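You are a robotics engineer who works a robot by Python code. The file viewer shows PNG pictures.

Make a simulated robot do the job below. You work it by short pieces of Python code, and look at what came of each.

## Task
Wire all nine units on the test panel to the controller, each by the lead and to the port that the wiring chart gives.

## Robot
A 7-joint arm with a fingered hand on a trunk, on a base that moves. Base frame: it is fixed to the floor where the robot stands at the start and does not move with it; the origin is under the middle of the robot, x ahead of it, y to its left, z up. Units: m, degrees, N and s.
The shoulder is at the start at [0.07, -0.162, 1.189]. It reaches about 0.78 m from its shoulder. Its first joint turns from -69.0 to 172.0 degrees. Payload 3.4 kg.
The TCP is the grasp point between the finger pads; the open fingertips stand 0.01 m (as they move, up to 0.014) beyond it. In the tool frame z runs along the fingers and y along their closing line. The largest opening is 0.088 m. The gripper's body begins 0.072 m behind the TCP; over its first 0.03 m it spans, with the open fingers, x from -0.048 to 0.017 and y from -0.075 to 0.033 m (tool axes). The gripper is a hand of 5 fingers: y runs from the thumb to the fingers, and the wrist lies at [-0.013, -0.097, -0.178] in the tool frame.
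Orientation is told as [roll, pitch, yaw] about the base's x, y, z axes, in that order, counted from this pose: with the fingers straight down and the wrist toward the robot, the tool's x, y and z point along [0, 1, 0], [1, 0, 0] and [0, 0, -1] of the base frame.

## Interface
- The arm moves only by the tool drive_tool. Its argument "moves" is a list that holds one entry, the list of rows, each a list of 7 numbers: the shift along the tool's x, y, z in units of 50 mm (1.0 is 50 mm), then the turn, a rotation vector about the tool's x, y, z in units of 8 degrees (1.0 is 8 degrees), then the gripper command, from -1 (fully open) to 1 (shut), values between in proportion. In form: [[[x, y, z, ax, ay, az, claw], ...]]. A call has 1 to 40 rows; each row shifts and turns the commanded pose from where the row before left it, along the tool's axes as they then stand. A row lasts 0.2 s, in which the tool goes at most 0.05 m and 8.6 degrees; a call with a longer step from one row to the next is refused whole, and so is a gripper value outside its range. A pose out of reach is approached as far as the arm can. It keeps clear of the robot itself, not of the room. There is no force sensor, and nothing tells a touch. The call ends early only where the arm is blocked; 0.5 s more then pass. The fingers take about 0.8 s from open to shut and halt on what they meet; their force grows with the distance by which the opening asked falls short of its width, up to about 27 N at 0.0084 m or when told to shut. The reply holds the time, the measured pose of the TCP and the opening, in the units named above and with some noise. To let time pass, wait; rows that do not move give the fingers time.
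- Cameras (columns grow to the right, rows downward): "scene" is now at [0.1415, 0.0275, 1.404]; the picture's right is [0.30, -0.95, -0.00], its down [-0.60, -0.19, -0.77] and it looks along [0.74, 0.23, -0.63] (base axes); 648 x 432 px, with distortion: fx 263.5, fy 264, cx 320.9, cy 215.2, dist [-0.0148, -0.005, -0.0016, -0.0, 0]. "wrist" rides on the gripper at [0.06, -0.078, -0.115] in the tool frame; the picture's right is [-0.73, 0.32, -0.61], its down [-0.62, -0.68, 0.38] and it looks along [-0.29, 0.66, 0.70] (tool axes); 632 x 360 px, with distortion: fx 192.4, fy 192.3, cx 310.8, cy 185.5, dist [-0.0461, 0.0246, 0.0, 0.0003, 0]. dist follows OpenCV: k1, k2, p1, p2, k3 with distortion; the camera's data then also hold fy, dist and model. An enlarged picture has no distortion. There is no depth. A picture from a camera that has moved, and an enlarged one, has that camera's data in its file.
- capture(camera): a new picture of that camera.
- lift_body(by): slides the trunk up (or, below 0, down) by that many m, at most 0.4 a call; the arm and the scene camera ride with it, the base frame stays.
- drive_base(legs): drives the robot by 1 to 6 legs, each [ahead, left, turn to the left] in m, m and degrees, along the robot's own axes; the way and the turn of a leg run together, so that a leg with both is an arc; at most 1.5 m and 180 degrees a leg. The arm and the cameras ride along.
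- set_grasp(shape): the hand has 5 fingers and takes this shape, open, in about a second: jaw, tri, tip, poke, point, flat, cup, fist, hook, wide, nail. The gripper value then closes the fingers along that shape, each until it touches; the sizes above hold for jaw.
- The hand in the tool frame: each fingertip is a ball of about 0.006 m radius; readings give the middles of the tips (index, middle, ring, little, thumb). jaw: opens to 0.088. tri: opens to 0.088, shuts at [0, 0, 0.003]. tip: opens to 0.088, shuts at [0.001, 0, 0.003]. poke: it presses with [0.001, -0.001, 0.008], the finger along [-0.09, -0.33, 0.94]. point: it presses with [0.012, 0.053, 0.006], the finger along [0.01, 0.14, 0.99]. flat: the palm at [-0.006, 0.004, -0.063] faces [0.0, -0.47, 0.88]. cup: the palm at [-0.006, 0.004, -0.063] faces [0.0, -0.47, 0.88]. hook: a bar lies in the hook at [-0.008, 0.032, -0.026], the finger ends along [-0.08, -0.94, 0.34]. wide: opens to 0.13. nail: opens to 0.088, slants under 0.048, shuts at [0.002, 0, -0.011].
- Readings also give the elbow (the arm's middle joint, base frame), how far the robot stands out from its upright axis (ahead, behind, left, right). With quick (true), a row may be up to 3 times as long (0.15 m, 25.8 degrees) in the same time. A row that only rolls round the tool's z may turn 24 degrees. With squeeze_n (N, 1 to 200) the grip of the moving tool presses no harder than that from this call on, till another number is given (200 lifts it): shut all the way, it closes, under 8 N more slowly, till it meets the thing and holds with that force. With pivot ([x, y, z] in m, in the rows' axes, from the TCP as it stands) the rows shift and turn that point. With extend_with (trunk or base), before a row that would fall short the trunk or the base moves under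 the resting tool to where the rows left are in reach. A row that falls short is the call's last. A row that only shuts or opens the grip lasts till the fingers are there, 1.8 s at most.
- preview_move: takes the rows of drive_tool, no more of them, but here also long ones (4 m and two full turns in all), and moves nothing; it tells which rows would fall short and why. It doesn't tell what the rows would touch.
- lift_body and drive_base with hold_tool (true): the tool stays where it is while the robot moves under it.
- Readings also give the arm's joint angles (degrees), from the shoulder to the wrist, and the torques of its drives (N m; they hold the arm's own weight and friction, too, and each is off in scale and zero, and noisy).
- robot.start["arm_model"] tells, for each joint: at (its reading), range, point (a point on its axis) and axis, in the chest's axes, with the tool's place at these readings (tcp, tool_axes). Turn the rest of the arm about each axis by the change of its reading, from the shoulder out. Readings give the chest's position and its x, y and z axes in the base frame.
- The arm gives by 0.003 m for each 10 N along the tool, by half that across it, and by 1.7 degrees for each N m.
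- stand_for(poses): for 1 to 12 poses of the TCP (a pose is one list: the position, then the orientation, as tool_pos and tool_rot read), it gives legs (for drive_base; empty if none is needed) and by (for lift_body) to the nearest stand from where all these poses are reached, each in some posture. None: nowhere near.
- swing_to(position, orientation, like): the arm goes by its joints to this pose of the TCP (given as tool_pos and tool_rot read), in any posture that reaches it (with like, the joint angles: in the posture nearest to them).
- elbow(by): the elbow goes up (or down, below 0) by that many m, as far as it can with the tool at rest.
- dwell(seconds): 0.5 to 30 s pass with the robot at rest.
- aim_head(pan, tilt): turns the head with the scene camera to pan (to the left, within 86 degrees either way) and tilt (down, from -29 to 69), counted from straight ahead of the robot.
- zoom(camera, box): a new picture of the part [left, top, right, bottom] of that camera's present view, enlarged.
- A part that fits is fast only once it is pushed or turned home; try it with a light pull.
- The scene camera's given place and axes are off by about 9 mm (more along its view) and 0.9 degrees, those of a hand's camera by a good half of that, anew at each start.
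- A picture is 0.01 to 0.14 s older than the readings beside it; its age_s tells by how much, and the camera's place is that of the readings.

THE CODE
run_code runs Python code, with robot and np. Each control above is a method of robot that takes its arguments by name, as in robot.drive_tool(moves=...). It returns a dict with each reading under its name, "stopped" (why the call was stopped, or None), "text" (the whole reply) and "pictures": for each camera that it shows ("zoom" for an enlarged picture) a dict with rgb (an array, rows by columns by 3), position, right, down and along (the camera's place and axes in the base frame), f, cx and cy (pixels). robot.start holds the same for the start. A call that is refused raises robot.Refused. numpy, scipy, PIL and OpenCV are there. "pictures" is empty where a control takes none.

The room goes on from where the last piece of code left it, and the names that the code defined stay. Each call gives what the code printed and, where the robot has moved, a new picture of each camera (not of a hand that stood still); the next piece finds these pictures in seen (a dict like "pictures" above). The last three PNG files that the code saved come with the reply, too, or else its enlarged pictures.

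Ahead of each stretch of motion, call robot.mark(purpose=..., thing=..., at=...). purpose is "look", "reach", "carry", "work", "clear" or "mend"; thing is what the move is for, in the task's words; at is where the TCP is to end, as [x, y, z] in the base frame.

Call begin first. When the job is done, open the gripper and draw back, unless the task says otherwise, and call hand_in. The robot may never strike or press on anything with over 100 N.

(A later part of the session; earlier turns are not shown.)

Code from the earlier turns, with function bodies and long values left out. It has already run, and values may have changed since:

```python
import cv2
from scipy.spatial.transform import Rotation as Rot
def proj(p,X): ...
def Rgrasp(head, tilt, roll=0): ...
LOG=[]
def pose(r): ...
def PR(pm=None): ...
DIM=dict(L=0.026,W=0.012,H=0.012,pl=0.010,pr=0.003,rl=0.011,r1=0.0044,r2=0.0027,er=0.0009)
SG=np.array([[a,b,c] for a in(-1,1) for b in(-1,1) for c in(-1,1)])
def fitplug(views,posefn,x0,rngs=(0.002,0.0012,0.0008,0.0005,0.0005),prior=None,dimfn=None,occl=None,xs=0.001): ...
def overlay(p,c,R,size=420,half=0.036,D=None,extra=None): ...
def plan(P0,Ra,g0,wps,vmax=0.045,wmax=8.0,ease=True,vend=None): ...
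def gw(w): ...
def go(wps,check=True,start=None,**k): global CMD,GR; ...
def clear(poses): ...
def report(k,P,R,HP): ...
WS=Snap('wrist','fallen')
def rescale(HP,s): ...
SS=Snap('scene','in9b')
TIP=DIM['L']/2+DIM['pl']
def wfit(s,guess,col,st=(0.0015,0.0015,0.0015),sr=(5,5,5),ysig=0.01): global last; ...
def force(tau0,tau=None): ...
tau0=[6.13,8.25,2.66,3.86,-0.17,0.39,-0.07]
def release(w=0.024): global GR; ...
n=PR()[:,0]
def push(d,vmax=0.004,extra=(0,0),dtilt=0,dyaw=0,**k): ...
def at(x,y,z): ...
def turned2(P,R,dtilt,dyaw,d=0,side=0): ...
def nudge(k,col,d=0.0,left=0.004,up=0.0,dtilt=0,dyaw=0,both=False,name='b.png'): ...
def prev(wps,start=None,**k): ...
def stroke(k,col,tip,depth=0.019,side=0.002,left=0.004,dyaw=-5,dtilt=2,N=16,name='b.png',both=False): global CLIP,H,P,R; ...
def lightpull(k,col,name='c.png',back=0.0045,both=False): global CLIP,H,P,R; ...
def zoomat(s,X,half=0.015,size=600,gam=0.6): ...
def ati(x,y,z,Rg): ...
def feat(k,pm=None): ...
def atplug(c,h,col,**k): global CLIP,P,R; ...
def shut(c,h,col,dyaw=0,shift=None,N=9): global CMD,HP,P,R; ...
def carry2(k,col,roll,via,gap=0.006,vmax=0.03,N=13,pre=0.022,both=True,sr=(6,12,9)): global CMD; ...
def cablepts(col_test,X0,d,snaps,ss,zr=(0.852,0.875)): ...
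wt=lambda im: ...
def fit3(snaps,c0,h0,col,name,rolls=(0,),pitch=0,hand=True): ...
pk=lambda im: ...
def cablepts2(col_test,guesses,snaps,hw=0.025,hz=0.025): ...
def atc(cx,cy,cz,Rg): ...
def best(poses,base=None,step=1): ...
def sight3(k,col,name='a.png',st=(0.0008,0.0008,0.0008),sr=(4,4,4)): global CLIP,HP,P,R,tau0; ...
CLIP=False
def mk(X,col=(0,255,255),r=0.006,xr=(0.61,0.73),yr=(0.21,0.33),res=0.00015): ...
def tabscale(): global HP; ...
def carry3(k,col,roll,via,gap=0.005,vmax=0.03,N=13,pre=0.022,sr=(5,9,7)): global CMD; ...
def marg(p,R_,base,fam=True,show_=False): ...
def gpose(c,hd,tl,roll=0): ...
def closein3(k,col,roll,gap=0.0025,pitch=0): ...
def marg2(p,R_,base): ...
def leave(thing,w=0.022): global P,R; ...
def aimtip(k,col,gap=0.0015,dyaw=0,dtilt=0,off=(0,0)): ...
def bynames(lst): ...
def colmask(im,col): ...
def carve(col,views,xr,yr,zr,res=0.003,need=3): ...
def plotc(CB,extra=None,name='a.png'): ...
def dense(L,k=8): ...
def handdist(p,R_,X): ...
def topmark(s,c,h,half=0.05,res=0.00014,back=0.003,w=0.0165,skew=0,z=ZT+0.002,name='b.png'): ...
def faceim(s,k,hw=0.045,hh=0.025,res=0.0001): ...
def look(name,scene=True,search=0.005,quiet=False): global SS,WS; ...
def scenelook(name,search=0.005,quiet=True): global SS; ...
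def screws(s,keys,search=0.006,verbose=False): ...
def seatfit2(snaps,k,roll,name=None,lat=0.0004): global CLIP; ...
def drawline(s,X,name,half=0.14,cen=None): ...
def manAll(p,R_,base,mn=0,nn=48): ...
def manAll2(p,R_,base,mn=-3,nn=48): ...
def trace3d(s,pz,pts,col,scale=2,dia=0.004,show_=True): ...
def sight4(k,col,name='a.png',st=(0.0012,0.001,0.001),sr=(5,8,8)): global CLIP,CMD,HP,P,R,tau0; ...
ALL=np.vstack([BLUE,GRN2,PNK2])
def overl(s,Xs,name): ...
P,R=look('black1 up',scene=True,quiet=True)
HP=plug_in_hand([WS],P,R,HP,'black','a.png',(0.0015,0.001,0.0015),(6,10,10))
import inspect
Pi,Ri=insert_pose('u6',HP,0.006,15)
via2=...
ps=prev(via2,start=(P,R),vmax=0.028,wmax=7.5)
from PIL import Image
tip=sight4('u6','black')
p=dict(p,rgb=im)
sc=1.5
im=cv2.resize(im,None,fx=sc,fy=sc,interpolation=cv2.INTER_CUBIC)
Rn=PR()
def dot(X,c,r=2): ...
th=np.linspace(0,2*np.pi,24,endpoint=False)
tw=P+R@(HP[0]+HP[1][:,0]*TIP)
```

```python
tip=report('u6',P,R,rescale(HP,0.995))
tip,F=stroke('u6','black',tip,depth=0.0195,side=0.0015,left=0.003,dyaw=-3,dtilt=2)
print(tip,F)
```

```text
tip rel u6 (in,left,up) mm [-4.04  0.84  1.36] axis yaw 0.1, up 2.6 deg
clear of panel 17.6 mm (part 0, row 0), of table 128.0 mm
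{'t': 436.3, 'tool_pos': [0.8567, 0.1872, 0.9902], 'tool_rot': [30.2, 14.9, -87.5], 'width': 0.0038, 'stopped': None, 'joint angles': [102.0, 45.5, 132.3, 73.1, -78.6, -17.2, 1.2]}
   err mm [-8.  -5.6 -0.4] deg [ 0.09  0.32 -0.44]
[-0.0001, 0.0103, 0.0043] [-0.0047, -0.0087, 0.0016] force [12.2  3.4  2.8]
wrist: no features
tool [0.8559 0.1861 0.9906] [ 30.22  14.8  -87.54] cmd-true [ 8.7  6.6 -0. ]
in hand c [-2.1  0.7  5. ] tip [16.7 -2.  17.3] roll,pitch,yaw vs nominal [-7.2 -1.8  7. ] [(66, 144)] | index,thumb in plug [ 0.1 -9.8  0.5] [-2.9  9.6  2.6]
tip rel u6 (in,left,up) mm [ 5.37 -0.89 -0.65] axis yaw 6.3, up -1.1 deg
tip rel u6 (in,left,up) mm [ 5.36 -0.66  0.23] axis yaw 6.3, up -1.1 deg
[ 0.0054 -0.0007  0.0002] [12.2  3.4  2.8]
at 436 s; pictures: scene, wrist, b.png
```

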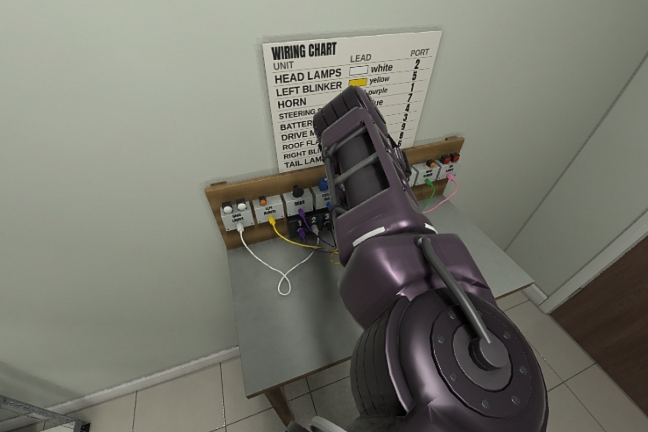

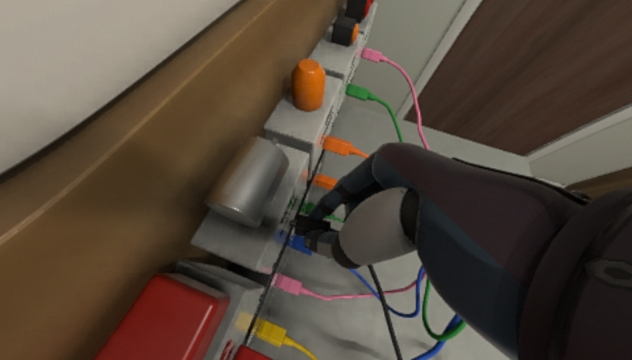

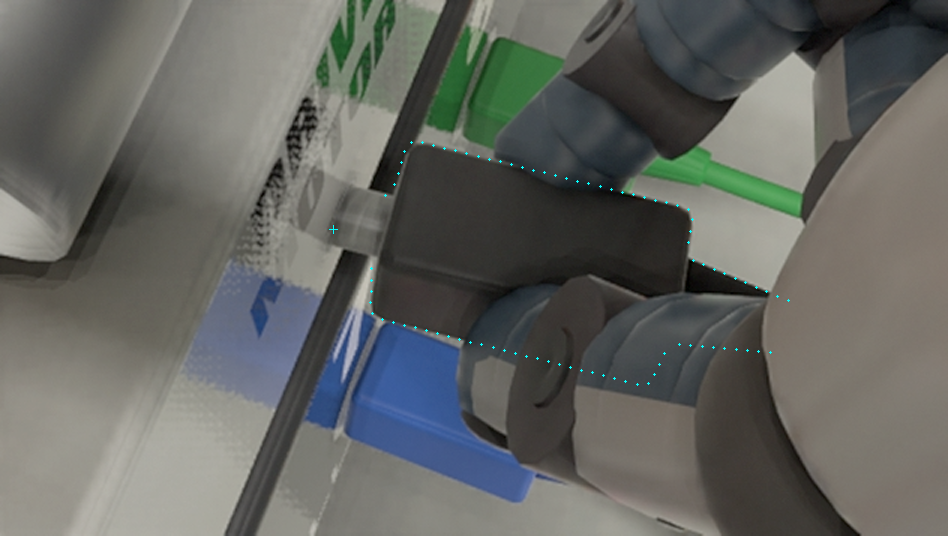

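```python
print(last['text'][:1800])
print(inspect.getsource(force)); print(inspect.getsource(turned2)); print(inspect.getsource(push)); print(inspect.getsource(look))
print(np.round(np.array(last['joint torques'])-np.array(tau0),2))
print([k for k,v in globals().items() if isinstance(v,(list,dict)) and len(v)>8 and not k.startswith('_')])
print(handdist(P,R,ALL))
```

```text
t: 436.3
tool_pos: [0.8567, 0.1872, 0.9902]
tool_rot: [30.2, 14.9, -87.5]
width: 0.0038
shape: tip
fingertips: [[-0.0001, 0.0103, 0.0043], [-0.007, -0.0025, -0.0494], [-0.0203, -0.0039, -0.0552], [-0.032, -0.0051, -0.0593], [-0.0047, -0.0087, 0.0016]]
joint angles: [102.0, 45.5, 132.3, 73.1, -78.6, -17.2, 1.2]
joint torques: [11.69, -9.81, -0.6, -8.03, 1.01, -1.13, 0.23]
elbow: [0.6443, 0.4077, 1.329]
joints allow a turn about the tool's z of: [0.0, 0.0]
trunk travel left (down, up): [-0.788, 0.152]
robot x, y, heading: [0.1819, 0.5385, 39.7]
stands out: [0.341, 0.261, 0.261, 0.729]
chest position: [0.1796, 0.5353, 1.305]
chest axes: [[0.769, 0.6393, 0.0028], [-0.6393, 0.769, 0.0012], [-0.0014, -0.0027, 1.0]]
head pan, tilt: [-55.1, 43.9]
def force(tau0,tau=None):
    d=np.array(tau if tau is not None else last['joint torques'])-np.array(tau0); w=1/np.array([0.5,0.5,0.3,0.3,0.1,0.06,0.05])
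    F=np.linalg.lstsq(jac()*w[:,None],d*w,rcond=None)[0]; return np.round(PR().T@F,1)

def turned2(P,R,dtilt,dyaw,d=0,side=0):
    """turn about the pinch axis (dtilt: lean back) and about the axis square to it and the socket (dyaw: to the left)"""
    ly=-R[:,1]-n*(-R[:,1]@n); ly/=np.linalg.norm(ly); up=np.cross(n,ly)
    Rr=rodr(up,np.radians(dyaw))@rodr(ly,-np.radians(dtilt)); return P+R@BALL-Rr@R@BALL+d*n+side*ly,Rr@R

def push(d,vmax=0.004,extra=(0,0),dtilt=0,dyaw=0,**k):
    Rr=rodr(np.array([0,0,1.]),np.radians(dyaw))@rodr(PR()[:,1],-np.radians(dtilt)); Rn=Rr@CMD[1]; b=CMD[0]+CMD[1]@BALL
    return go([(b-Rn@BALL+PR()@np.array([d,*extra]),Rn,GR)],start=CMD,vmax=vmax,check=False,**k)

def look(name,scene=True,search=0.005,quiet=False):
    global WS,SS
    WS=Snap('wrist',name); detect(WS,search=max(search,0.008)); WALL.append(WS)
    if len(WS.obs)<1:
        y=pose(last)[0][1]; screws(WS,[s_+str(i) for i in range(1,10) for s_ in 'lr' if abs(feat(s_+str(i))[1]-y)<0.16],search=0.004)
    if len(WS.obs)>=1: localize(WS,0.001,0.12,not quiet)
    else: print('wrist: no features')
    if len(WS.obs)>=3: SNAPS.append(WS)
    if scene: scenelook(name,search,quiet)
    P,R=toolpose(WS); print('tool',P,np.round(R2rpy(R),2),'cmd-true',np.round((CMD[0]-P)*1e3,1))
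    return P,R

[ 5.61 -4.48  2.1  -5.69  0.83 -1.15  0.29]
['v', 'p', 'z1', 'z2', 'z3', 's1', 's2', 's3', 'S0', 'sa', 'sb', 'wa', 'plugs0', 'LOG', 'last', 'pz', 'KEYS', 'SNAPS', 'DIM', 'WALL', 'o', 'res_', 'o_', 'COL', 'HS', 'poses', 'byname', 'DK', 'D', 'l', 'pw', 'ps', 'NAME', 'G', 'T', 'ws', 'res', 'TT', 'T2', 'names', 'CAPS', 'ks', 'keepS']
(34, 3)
at 436 s; pictures: none, as the robot has not moved
```

```python
am=robot.start['arm_model']
print(am if not isinstance(am,dict) else {k:v for k,v in am.items() if k!='joints'})
try:
    for j in am['joints']: print(j['range'])
except Exception as e: print(e)
print(type(LOG[-1]), len(LOG)); 
for l_ in LOG[-4:]: print(str(l_)[:700]); print()
```

```text
{'at': [151.56, 6.24, -95.86, 106.0, -67.11, 80.78, -83.37], 'range': [[-66.0, 170.0], [-23.0, 147.0], [-147.0, 147.0], [2.0, 144.0], [-164.0, 164.0], [-81.0, 81.0], [-172.0, 172.0]], 'point': [[0.0697, -0.0944, 0.0001], [0.0697, -0.1609, 0.0001], [0.1135, -0.1709, 0.0812], [0.2199, -0.1661, 0.2715], [0.2344, -0.0794, 0.2794], [0.2354, 0.0946, 0.2444], [0.2685, 0.0946, 0.2005]], 'axis': [[0.0, -1.0, 0.0006], [0.8795, -0.0003, -0.4759], [0.4731, -0.1081, 0.8743], [-0.8696, 0.1019, 0.4831], [0.0054, 0.9804, -0.197], [-0.7931, -0.1158, -0.5979], [0.602, -0.0004, -0.7985]], 'slides': [False, False, False, False, False, False, False], 'tcp': [0.3323, 0.1071, 0.0666], 'tool_axes': [[-0.0001, 1.0, -0.0005], [1.0, 0.0001, 0.0003], [0.0003, -0.0005, -1.0]]}
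'joints'
<class 'dict'> 203
{'stopped': None, 'text': "t: 426.8\ntool_pos: [0.6915, 0.2117, 0.861]\ntool_rot: [32.9, 0.1, -170.2]\nwidth: 0.0073\nshape: tip\nfingertips: [[0.0003, 0.0106, 0.0044], [-0.0071, -0.0036, -0.0389], [-0.0211, -0.0058, -0.0472], [-0.0306, -0.007, -0.0519], [0.0013, -0.0121, 0.0025]]\njoint angles: [68.0, 33.8, 147.5, 52.5, 15.6, 57.4, -7.6]\njoint torques: [7.69, 2.7, -1.85, -0.93, 0.06, -0.45, -0.16]\nelbow: [0.627, 0.4585, 1.1868]\njoints allow a turn about the tool's z of: [160.0, -320.0]\ntrunk travel left (down, up): [-0.788, 0.152]\nrobot x, y, heading: [0.182, 0.5385, 39.8]\nstands out: [0.378, 0.261, 0.261, 0.624]\nchest position: [0.1828, 0.5371, 1.3024]\nchest axes: [[0.7687, 0.6396,

{'stopped': None, 'text': "t: 429.5\ntool_pos: [0.6329, 0.1987, 1.0078]\ntool_rot: [32.8, 4.7, -108.2]\nwidth: 0.0047\nshape: tip\nfingertips: [[0.0015, 0.0088, 0.004], [-0.007, -0.0025, -0.0494], [-0.0203, -0.0039, -0.0552], [-0.032, -0.0051, -0.0593], [-0.0007, -0.0121, 0.0028]]\njoint angles: [95.0, 25.8, 126.5, 129.5, -11.3, -41.4, -38.1]\njoint torques: [7.21, -0.53, -4.23, 1.09, 0.31, -0.03, -0.06]\nelbow: [0.6429, 0.5107, 1.3086]\njoints allow a turn about the tool's z of: [200.0, -230.0]\ntrunk travel left (down, up): [-0.788, 0.152]\nrobot x, y, heading: [0.182, 0.5385, 39.8]\nstands out: [0.412, 0.261, 0.261, 0.567]\nchest position: [0.1825, 0.5374, 1.3024]\nchest axes: [[0.7687, 0

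{'stopped': None, 'text': "t: 433.2\ntool_pos: [0.8417, 0.1875, 0.9905]\ntool_rot: [29.3, 15.1, -83.9]\nwidth: 0.0031\nshape: tip\nfingertips: [[0.0015, 0.0088, 0.004], [-0.007, -0.0025, -0.0494], [-0.0203, -0.0039, -0.0552], [-0.032, -0.0051, -0.0593], [-0.0007, -0.0121, 0.0028]]\njoint angles: [110.7, 49.3, 133.2, 78.3, -68.0, -15.1, -22.0]\njoint torques: [6.08, -5.33, -2.7, -2.34, 0.18, 0.02, -0.06]\nelbow: [0.634, 0.3854, 1.3534]\njoints allow a turn about the tool's z of: [0.0, -100.0]\ntrunk travel left (down, up): [-0.788, 0.152]\nrobot x, y, heading: [0.182, 0.5385, 39.8]\nstands out: [0.322, 0.261, 0.261, 0.723]\nchest position: [0.1836, 0.5367, 1.3017]\nchest axes: [[0.7687, 0.639

{'stopped': None, 'text': "t: 436.3\ntool_pos: [0.8567, 0.1872, 0.9902]\ntool_rot: [30.2, 14.9, -87.5]\nwidth: 0.0038\nshape: tip\nfingertips: [[-0.0001, 0.0103, 0.0043], [-0.007, -0.0025, -0.0494], [-0.0203, -0.0039, -0.0552], [-0.032, -0.0051, -0.0593], [-0.0047, -0.0087, 0.0016]]\njoint angles: [102.0, 45.5, 132.3, 73.1, -78.6, -17.2, 1.2]\njoint torques: [11.69, -9.81, -0.6, -8.03, 1.01, -1.13, 0.23]\nelbow: [0.6443, 0.4077, 1.329]\njoints allow a turn about the tool's z of: [0.0, 0.0]\ntrunk travel left (down, up): [-0.788, 0.152]\nrobot x, y, heading: [0.1819, 0.5385, 39.7]\nstands out: [0.341, 0.261, 0.261, 0.729]\nchest position: [0.1796, 0.5353, 1.305]\nchest axes: [[0.769, 0.6393,
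at 436 s; pictures: none, as the robot has not moved
```

```python
tip,F=nudge('u6','black',d=-0.0005,left=0.0045,up=0.0)
print(tip,F,last['chest position'],last['joint torques'])
```

```text
{'t': 437.0, 'tool_pos': [0.8579, 0.1909, 0.9909], 'tool_rot': [30.3, 14.9, -87.4], 'width': 0.0025, 'stopped': None, 'joint angles': [100.8, 43.0, 129.6, 74.4, -76.6, -19.9, 2.7]}
   err mm [-6.  -6.3  0.3] deg [ 0.1   0.22 -0.36]
[0.0, 0.0108, 0.0045] [-0.0013, -0.0088, 0.003] force [9.  4.4 0.1]
wrist: no features
tool [0.8581 0.1908 0.9904] [ 30.4   14.96 -87.53] cmd-true [5.7 6.5 0.2]
in hand c [-0.6  2.2  6.6] tip [19.2  1.9 17.5] roll,pitch,yaw vs nominal [-4.8 -6.1  0.9] [(58, 144)] | index,thumb in plug [-0.6 -8.7  1.4] [-2.2 10.8  3.7]
tip rel u6 (in,left,up) mm [10.06 -0.5  -0.74] axis yaw -0.8, up 1.7 deg
tip rel u6 (in,left,up) mm [10.03 -0.21  0.31] axis yaw -0.8, up 1.7 deg
[ 0.01   -0.0002  0.0003] [9.  4.4 0.1] [0.181, 0.5355, 1.2989] [10.33, -8.76, -0.2, -6.45, 0.69, -1.25, 0.11]
at 437 s; pictures: scene, wrist, b.png
```

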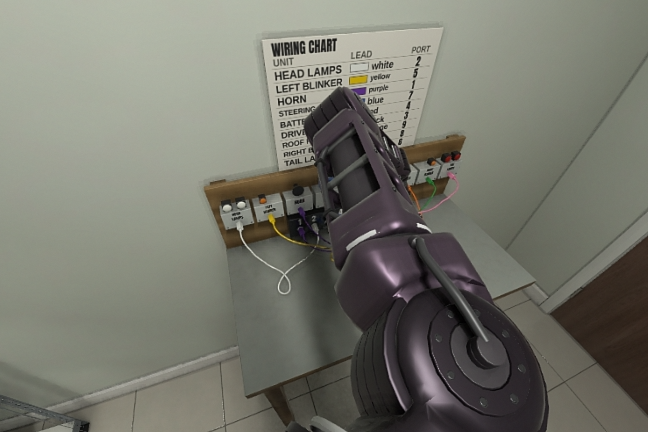

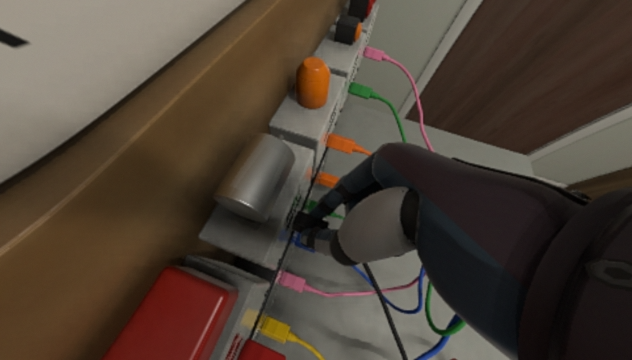

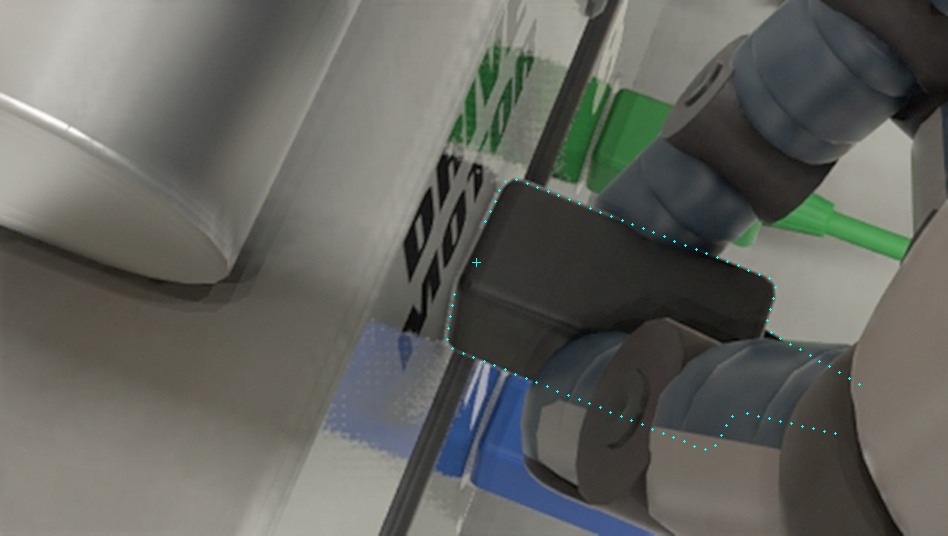

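```python
F=lightpull('u6','black',back=0.0065)
print(F)
```

```text
{'t': 438.1, 'tool_pos': [0.8552, 0.1915, 0.9884], 'tool_rot': [30.6, 15.2, -86.9], 'width': 0.0026, 'stopped': None, 'joint angles': [100.8, 42.7, 128.5, 76.7, -70.3, -22.0, -3.6]}
   err mm [ 3.5  2.2 -2. ] deg [ 0.41 -0.05  0.06]
pull force [-7.4  1.3  3.2] [0.0012, 0.0098, 0.0039] [0.0019, -0.0099, 0.0027]
wrist: no features
tool [0.8553 0.1913 0.989 ] [ 30.82  15.09 -86.78] cmd-true [-3.6 -2.   1.4]
in hand c [2.7 1.2 7.5] tip [22.7  1.8 18.1] roll,pitch,yaw vs nominal [-2.8 -7.  -1.7] [(54, 144)] | index,thumb in plug [-2.8 -8.8  2. ] [-3.3 10.8  4.4]
tip rel u6 (in,left,up) mm [10.64  0.23 -0.78] axis yaw -2.8, up 2.3 deg
tip rel u6 (in,left,up) mm [10.58  0.48  0.17] axis yaw -2.8, up 2.3 deg
[-7.4  1.3  3.2]
at 438 s; pictures: scene, wrist, c.png
```

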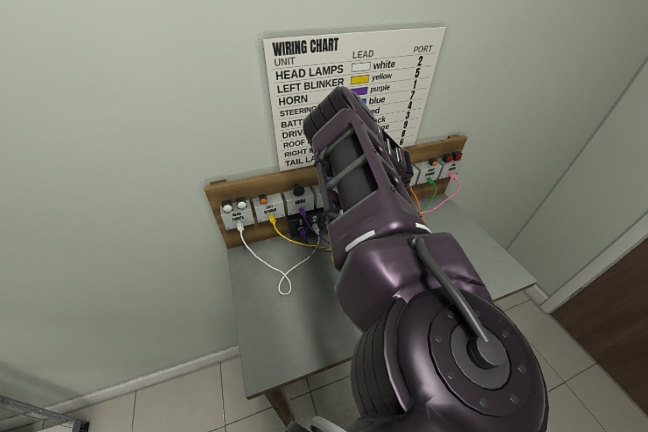

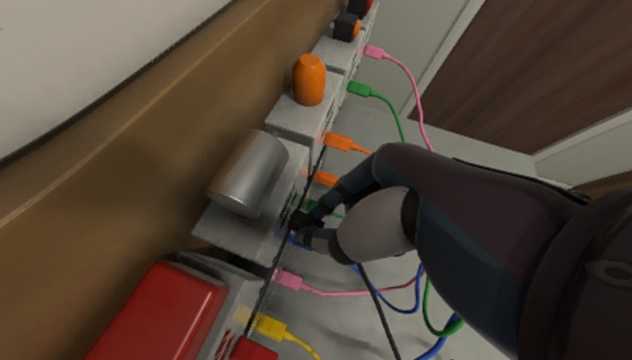

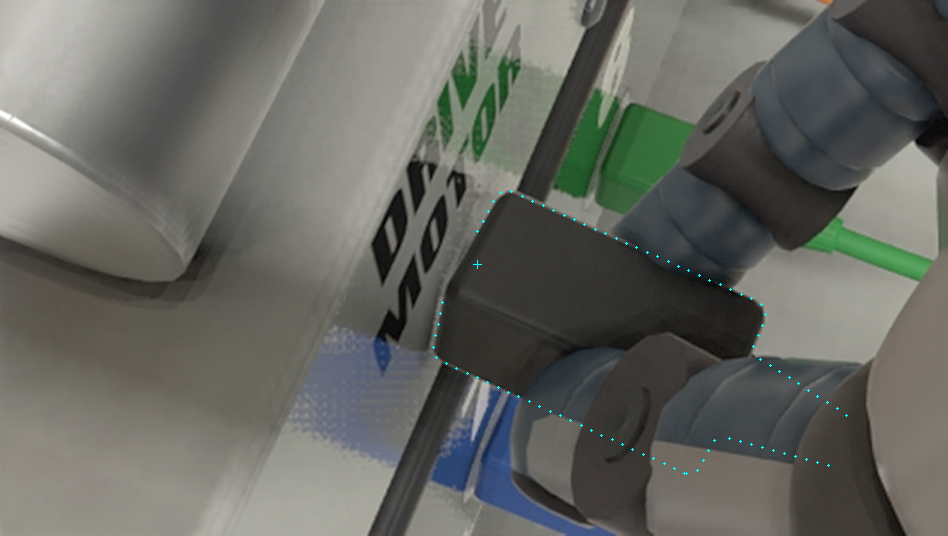

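```python
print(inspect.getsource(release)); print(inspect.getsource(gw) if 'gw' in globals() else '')
P1_=P-0.03*R[:,2]-0.015*n+[0,0,0.004]
for end,Re in [(np.array([0.66,0.20,1.11]),Rgrasp(-5,33,10)),(np.array([0.64,0.12,1.11]),Rgrasp(-15,33,10)),(np.array([0.62,0.05,1.11]),Rgrasp(-25,33,10))]:
    out=[(P1_,R,gw(0.022)),(np.array([0.80,0.19,1.075]),R,gw(0.03)),(end,Re,-1)]
    rows,ps=plan(P,R,gw(0.022),out,vmax=0.035,wmax=7.5)
    t=robot.preview_move(moves=[rows])['text']; print(len(rows),t[:700]); clear(ps)
    print([handdist(p_,R_,ALL)[0] for p_,R_ in ps])
print(SS.pic()['position'])
```

```text
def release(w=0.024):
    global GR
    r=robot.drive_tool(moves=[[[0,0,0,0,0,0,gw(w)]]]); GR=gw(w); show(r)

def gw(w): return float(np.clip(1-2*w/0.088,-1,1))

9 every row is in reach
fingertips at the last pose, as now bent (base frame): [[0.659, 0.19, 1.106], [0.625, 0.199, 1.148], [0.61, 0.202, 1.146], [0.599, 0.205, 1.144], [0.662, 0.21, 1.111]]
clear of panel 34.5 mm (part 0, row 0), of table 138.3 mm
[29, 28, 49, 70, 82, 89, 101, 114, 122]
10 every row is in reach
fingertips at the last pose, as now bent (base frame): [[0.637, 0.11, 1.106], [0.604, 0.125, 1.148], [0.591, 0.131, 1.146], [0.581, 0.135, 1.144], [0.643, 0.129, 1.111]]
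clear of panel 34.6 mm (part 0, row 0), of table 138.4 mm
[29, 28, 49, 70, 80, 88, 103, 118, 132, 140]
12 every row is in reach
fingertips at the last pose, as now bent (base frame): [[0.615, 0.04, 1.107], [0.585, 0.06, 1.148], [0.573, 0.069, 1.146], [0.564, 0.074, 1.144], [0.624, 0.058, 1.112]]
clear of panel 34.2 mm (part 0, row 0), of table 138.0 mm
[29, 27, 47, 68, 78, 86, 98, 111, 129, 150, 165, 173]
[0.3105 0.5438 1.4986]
at 438 s; pictures: scene, wrist
```

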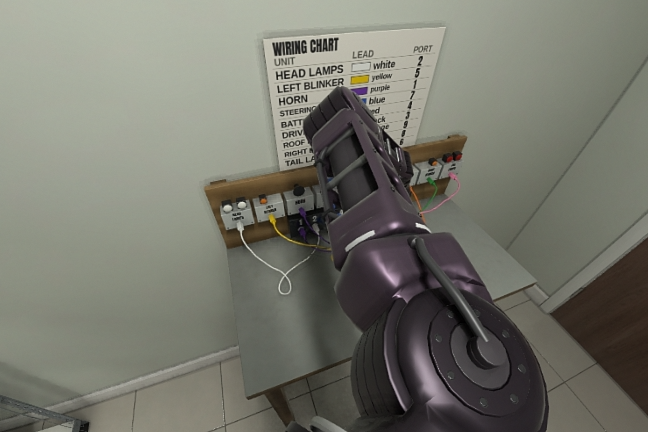

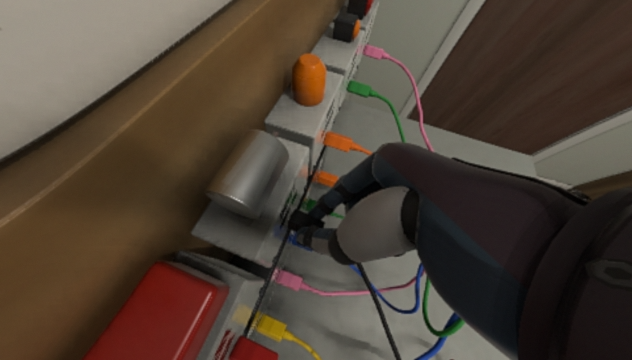

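```python
end,Re=np.array([0.64,0.13,1.11]),Rgrasp(5,33,10)
out=[(P1_,R,gw(0.022)),(np.array([0.80,0.19,1.075]),R,gw(0.03)),(end,Re,-1)]
rows,ps=plan(P,R,gw(0.022),out,vmax=0.035,wmax=7.5)
assert 'every row is in reach' in robot.preview_move(moves=[rows])['text']
robot.mark(purpose='clear',thing='black plug in DRIVE MOTOR',at=list(map(float,end)))
release(0.022); P,R=pose(last)
P1=P-0.03*R[:,2]-0.015*n+[0,0,0.004]
go([(P1,R,gw(0.022)),(np.array([0.80,0.19,1.075]),R,gw(0.03)),(end,Re,-1)],start=(P,R),vmax=0.035,wmax=7.5)
P,R=look('final',scene=True)
Image.fromarray(WS.pic()['rgb']).resize((1264,720),Image.BICUBIC).save('a.png')
```

```text
{'t': 439.4, 'tool_pos': [0.8524, 0.1896, 0.9891], 'tool_rot': [30.5, 15.2, -87.0], 'width': 0.0241, 'stopped': None, 'joint angles': [100.8, 42.8, 128.5, 76.9, -70.2, -22.1, -3.7]}
{'t': 441.9, 'tool_pos': [0.6384, 0.1326, 1.1088], 'tool_rot': [33.2, 9.7, -85.2], 'width': 0.0862, 'stopped': None, 'joint angles': [114.2, 42.8, 94.7, 123.5, -48.0, -64.6, -47.1]}
   err mm [-1.6  2.6 -1.2] deg [-0.28 -0.22 -0.23]
loc wrist 7 rms mrad 0.22 dpos [-0.5  0.5  0.9] drot [-0.02 -0.03  0.04]
loc scene 9 rms mrad 0.09 dpos [-0.2  0.3  0.2] drot [-0.04 -0.   -0.02]
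tool [0.6372 0.1314 1.1108] [ 33.14   9.68 -85.09] cmd-true [ 2.8 -1.4 -0.8]
at 442 s; pictures: scene, wrist, a.png
```

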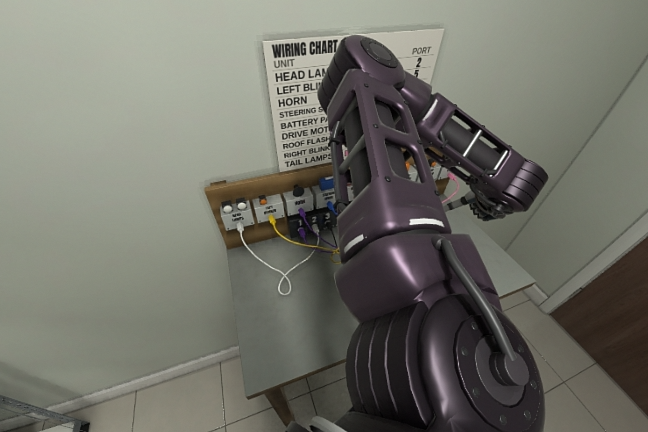

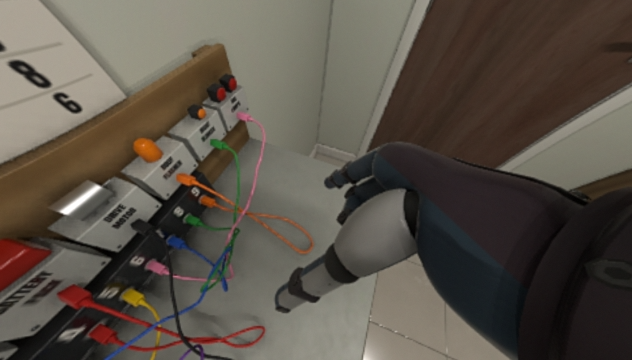

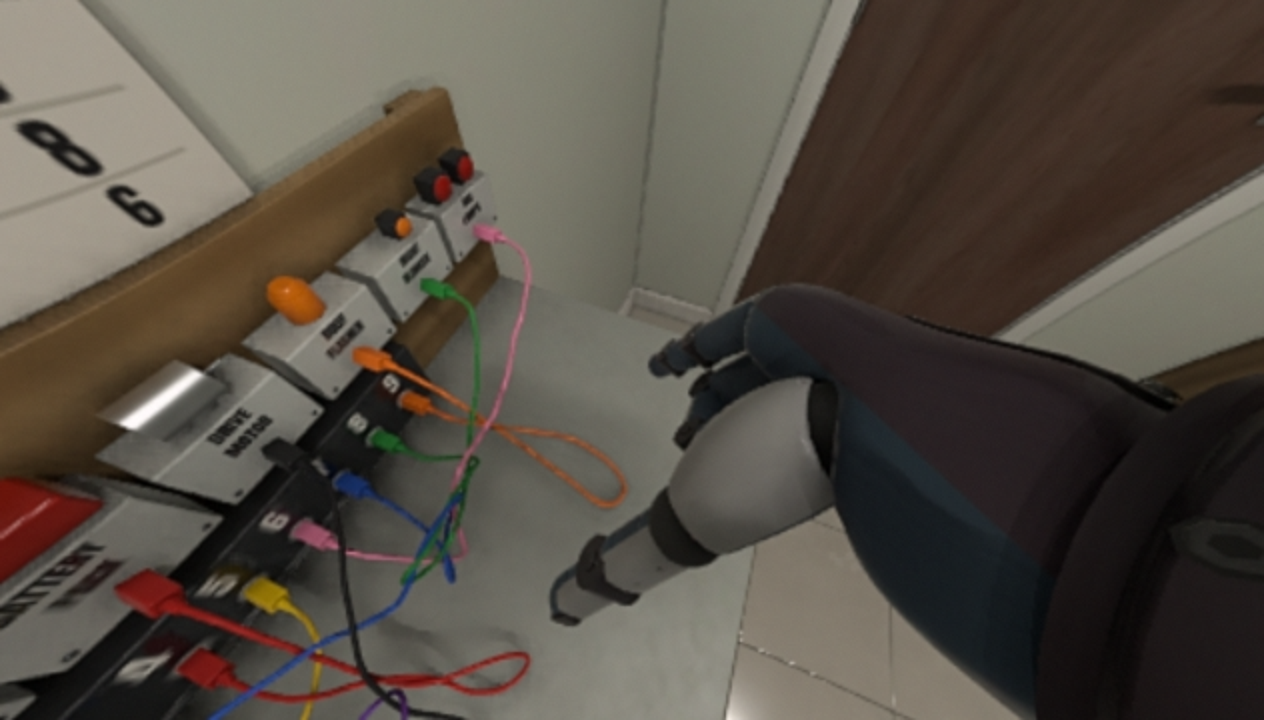

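```python
def sheet(s,keys,name,cols,half=0.022,size=380):
    ims=[]
    for k in keys:
        im=np.ascontiguousarray(zoomat(s,feat(k)-0.010*n,half,size,0.65)); cv2.putText(im,k,(6,24),0,0.8,(0,255,255),2); ims.append(im)
    while len(ims)%cols: ims.append(np.zeros_like(ims[0]))
    Image.fromarray(np.vstack([np.hstack(ims[i:i+cols]) for i in range(0,len(ims),cols)])).save(name)
sheet(SS,['u1','u2','u3','u4','p1','p2','p3'],'a.png',4)
sheet(WS,['u5','u6','u7','u8','u9'],'b.png',3,size=440)
sheet(WS,['p4','p5','p6','p7','p8','p9'],'c.png',3,size=440)
```

```text
at 442 s; pictures: a.png, b.png, c.png
```

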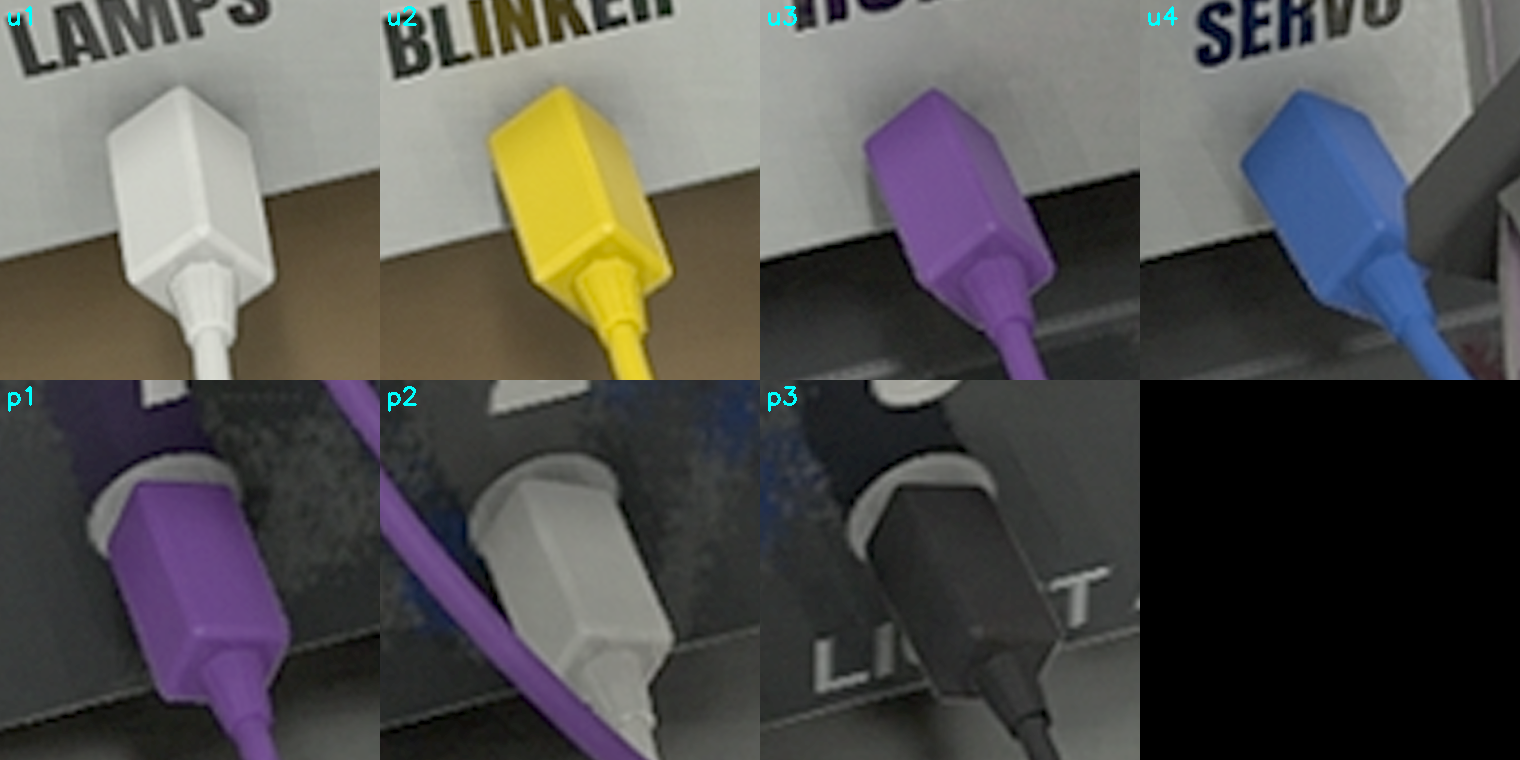

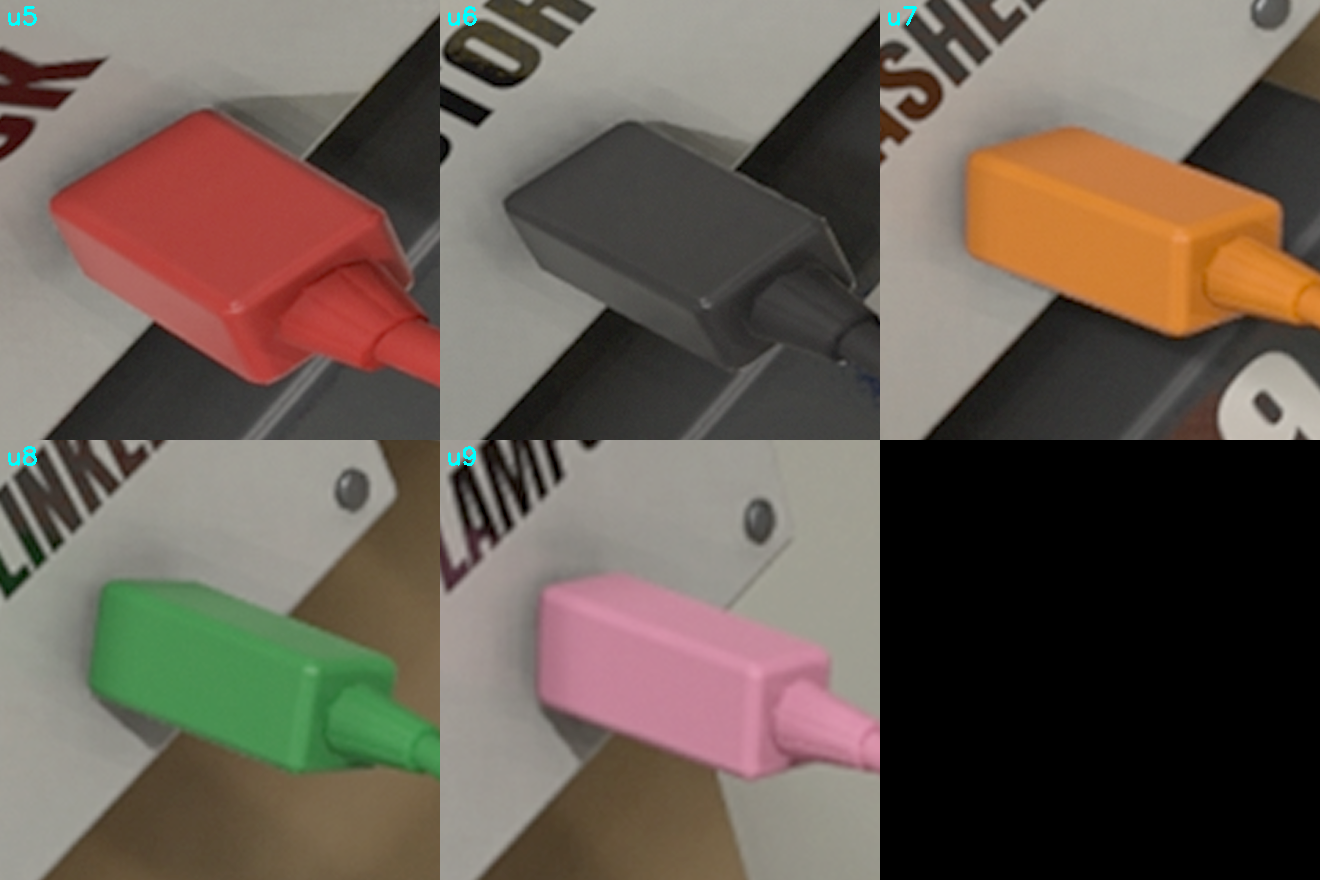

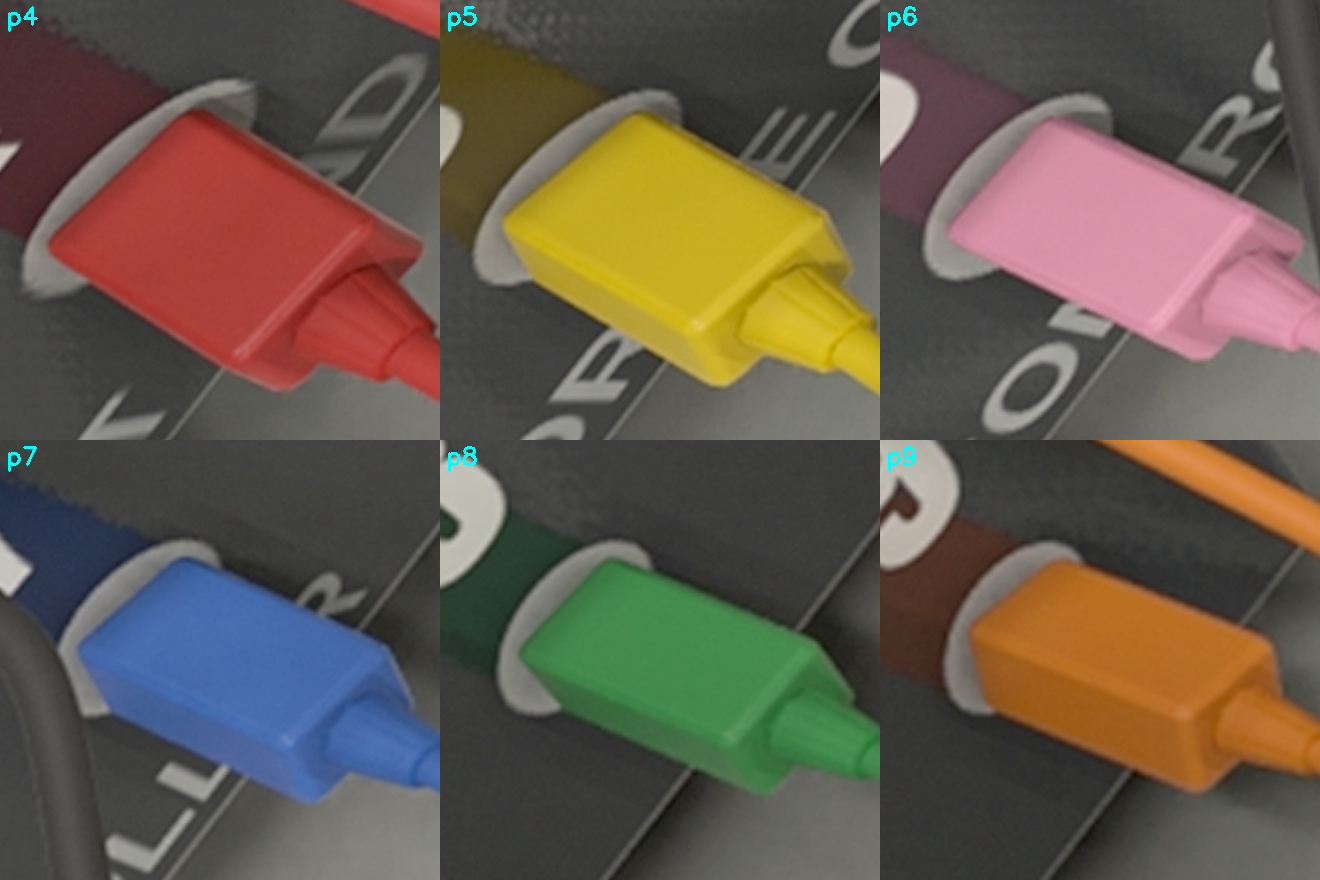

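```python
rolls={'u1':40,'u2':40,'u3':40,'u4':35,'p1':15,'p2':15,'p3':15,'u5':15,'u6':15,'u7':-15,'u8':-35,'u9':-25,'p4':35,'p5':15,'p6':35,'p7':10,'p8':15,'p9':0}
ims=[]
for k in ['u1','u2','u3','u4','p1','p2','p3','u5','u6','u7','u8','u9','p4','p5','p6','p7','p8','p9']:
    s=SS if k in ('u1','u2','u3','u4','p1','p2','p3') else WS
    try:
        im=np.ascontiguousarray(cv2.resize(seatfit2([s],k,rolls[k]),(300,300))); cv2.putText(im,k,(6,24),0,0.8,(255,255,0),2); ims.append(im)
    except Exception as e: print(k,e); ims.append(np.zeros((300,300,3),np.uint8))
Image.fromarray(np.vstack([np.hstack(ims[i:i+6]) for i in range(0,18,6)])).save('a.png')
```

```text
u1 depth,left,up [ 9.7   0.34 -0.05] roll,pitch,yaw [32.5  0.5 -0.5] [(76, 113)]
u2 depth,left,up [ 9.16 -0.01 -0.23] roll,pitch,yaw [64.7  2.9  1.4] [(102, 110)]
u3 depth,left,up [ 9.29  0.11 -0.17] roll,pitch,yaw [57.5  1.3  0.2] [(112, 114)]
u4 depth,left,up [ 9.52 -0.1   0.03] roll,pitch,yaw [37.3 -0.7  1.2] [(98, 113)]
p1 depth,left,up [ 9.28 -0.    0.01] roll,pitch,yaw [26.7 -0.4 -0.6] [(114, 117)]
p2 depth,left,up [ 8.9   0.1  -0.14] roll,pitch,yaw [31.6  1.4 -1.6] [(102, 117)]
p3 depth,left,up [10.05 -0.14  0.04] roll,pitch,yaw [44.4 -2.5  0.5] [(102, 118)]
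u5 depth,left,up [ 7.91  0.1  -0.01] roll,pitch,yaw [ 8.5  1.4 -1.7] [(81, 143)]
u6 depth,left,up [ 8.91  0.59 -0.02] roll,pitch,yaw [19.9 -2.  -2.2] [(115, 138)]
u7 depth,left,up [11.01  0.27 -0.19] roll,pitch,yaw [ 9.4 -8.2  4.3] [(92, 145)]
u8 depth,left,up [ 9.32  0.02 -0.32] roll,pitch,yaw [-43.6   2.3  -4. ] [(108, 133)]
u9 depth,left,up [11.83  0.25  0.02] roll,pitch,yaw [-30.7 -12.5   8.4] [(108, 149)]
p4 depth,left,up [9.2  0.86 0.2 ] roll,pitch,yaw [26.  -1.3 -0.9] [(101, 146)]
p5 depth,left,up [ 8.65  0.71 -0.09] roll,pitch,yaw [28.7  2.3 -0.6] [(115, 138)]
p6 depth,left,up [10.38  0.29  0.51] roll,pitch,yaw [10.  -8.7 -0.3] [(112, 146)]
p7 depth,left,up [8.72 0.43 0.15] roll,pitch,yaw [19.  -0.8 -0.1] [(127, 137)]
p8 depth,left,up [8.89 0.33 0.11] roll,pitch,yaw [ 8.6 -0.3  0.1] [(128, 139)]
p9 depth,left,up [ 9.22  0.17 -0.25] roll,pitch,yaw [20.7  0.1  0.1] [(134, 135)]
at 442 s; pictures: a.png
```

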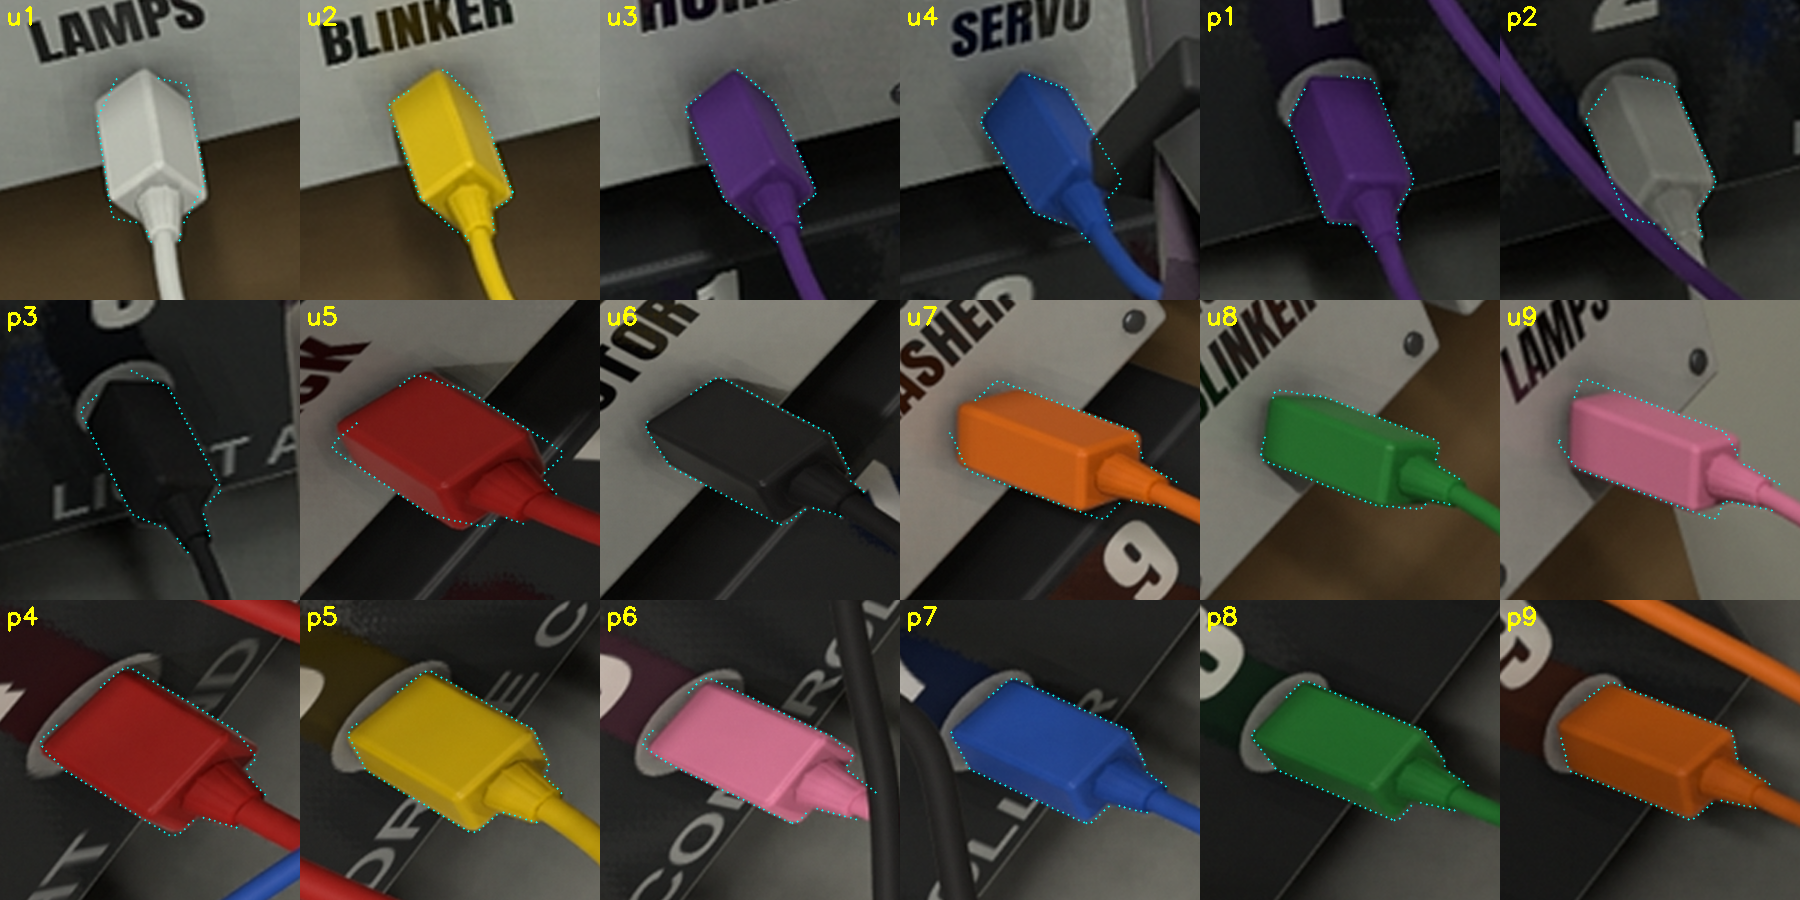

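```python
def seatfit3(snaps,k,lat=0.0004,rollset=(0,15,30,45,60,75)):
    global CLIP
    Rn=PR(); V=[s.tile(feat(k)-0.015*n+0.022*SG,2,6) for s in snaps]; CLIP=True
    def pf(x):
        Rw=Rn@Rot.from_euler('xyz',x[3:6]*20).as_matrix(); return feat(k)+Rn@[0,x[1],x[2]]+Rw[:,0]*(x[0]-TIP),Rw
    best=None
    for r0 in rollset:
        x0=np.r_[0.0094,0,0,np.radians([r0,0,0])/20]
        x,q=fitplug(V,pf,x0,rngs=(0.001,0.0007,0.0005,0.0003),prior=lambda x:np.r_[x[1:3]/lat,(x[0]-0.0095)/0.002,x[4:6]*20/np.radians(3)])
        sc=sum(a/b for a,b in q)
        if best is None or sc>best[2]: best=(x,q,sc)
    x,q,_=best; c_,Rw=pf(x); im=np.vstack([overlay(v,c_,Rw,300,0.026) for v in V]); CLIP=False
    print(k,'depth,left,up',np.round(x[:3]*1e3,2),'roll,pitch,yaw',np.round(np.degrees(x[3:]*20),1),q); return im
ims=[]
for k in ['u1','u2','u3','u4','p1','p2','p3','u5','u6','u7','u8','u9','p4','p5','p6','p7','p8','p9']:
    s=SS if k in ('u1','u2','u3','u4','p1','p2','p3') else WS
    im=np.ascontiguousarray(cv2.resize(seatfit3([s],k),(300,300))); cv2.putText(im,k,(6,24),0,0.8,(255,255,0),2); ims.append(im)
Image.fromarray(np.vstack([np.hstack(ims[i:i+6]) for i in range(0,18,6)])).save('a.png')
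```

```text
u1 depth,left,up [ 9.22  0.35 -0.18] roll,pitch,yaw [65.7  3.  -0.1] [(105, 106)]
u2 depth,left,up [ 9.14 -0.   -0.19] roll,pitch,yaw [64.7  2.8  1.4] [(102, 110)]
u3 depth,left,up [ 9.28  0.11 -0.15] roll,pitch,yaw [57.5  1.2  0.3] [(112, 114)]
u4 depth,left,up [ 9.45 -0.1   0.07] roll,pitch,yaw [37.7 -0.8  1.2] [(99, 115)]
p1 depth,left,up [ 9.27 -0.    0.03] roll,pitch,yaw [26.9 -0.5 -0.6] [(116, 119)]
p2 depth,left,up [ 8.86  0.12 -0.09] roll,pitch,yaw [31.2  1.3 -1.6] [(103, 116)]
p3 depth,left,up [ 8.8   0.37 -0.19] roll,pitch,yaw [20.5  1.1 -0.1] [(100, 117)]
u5 depth,left,up [ 9.56 -0.03  0.12] roll,pitch,yaw [33.  -2.2 -3. ] [(105, 143)]
u6 depth,left,up [8.83 0.59 0.06] roll,pitch,yaw [19.9 -2.  -2.2] [(117, 138)]
u7 depth,left,up [ 9.78  0.1  -0.28] roll,pitch,yaw [39.9  0.5  0.9] [(119, 134)]
u8 depth,left,up [ 9.39 -0.04 -0.42] roll,pitch,yaw [44.5  2.3 -4. ] [(112, 131)]
u9 depth,left,up [ 8.58 -0.14 -0.25] roll,pitch,yaw [31.5  3.9 -7.1] [(116, 130)]
p4 depth,left,up [8.23 0.45 0.21] roll,pitch,yaw [15.1  4.   0.1] [(116, 142)]
p5 depth,left,up [ 8.62  0.7  -0.04] roll,pitch,yaw [28.7  2.2 -0.7] [(115, 138)]
p6 depth,left,up [ 7.89 -0.03 -0.06] roll,pitch,yaw [1.9 5.6 0.1] [(118, 135)]
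p7 depth,left,up [8.66 0.44 0.22] roll,pitch,yaw [18.9 -0.7 -0.1] [(127, 137)]
p8 depth,left,up [8.83 0.34 0.15] roll,pitch,yaw [ 8.6 -0.1  0.1] [(127, 138)]
p9 depth,left,up [ 9.2   0.19 -0.22] roll,pitch,yaw [20.7  0.   0.1] [(135, 137)]
at 442 s; pictures: a.png
```

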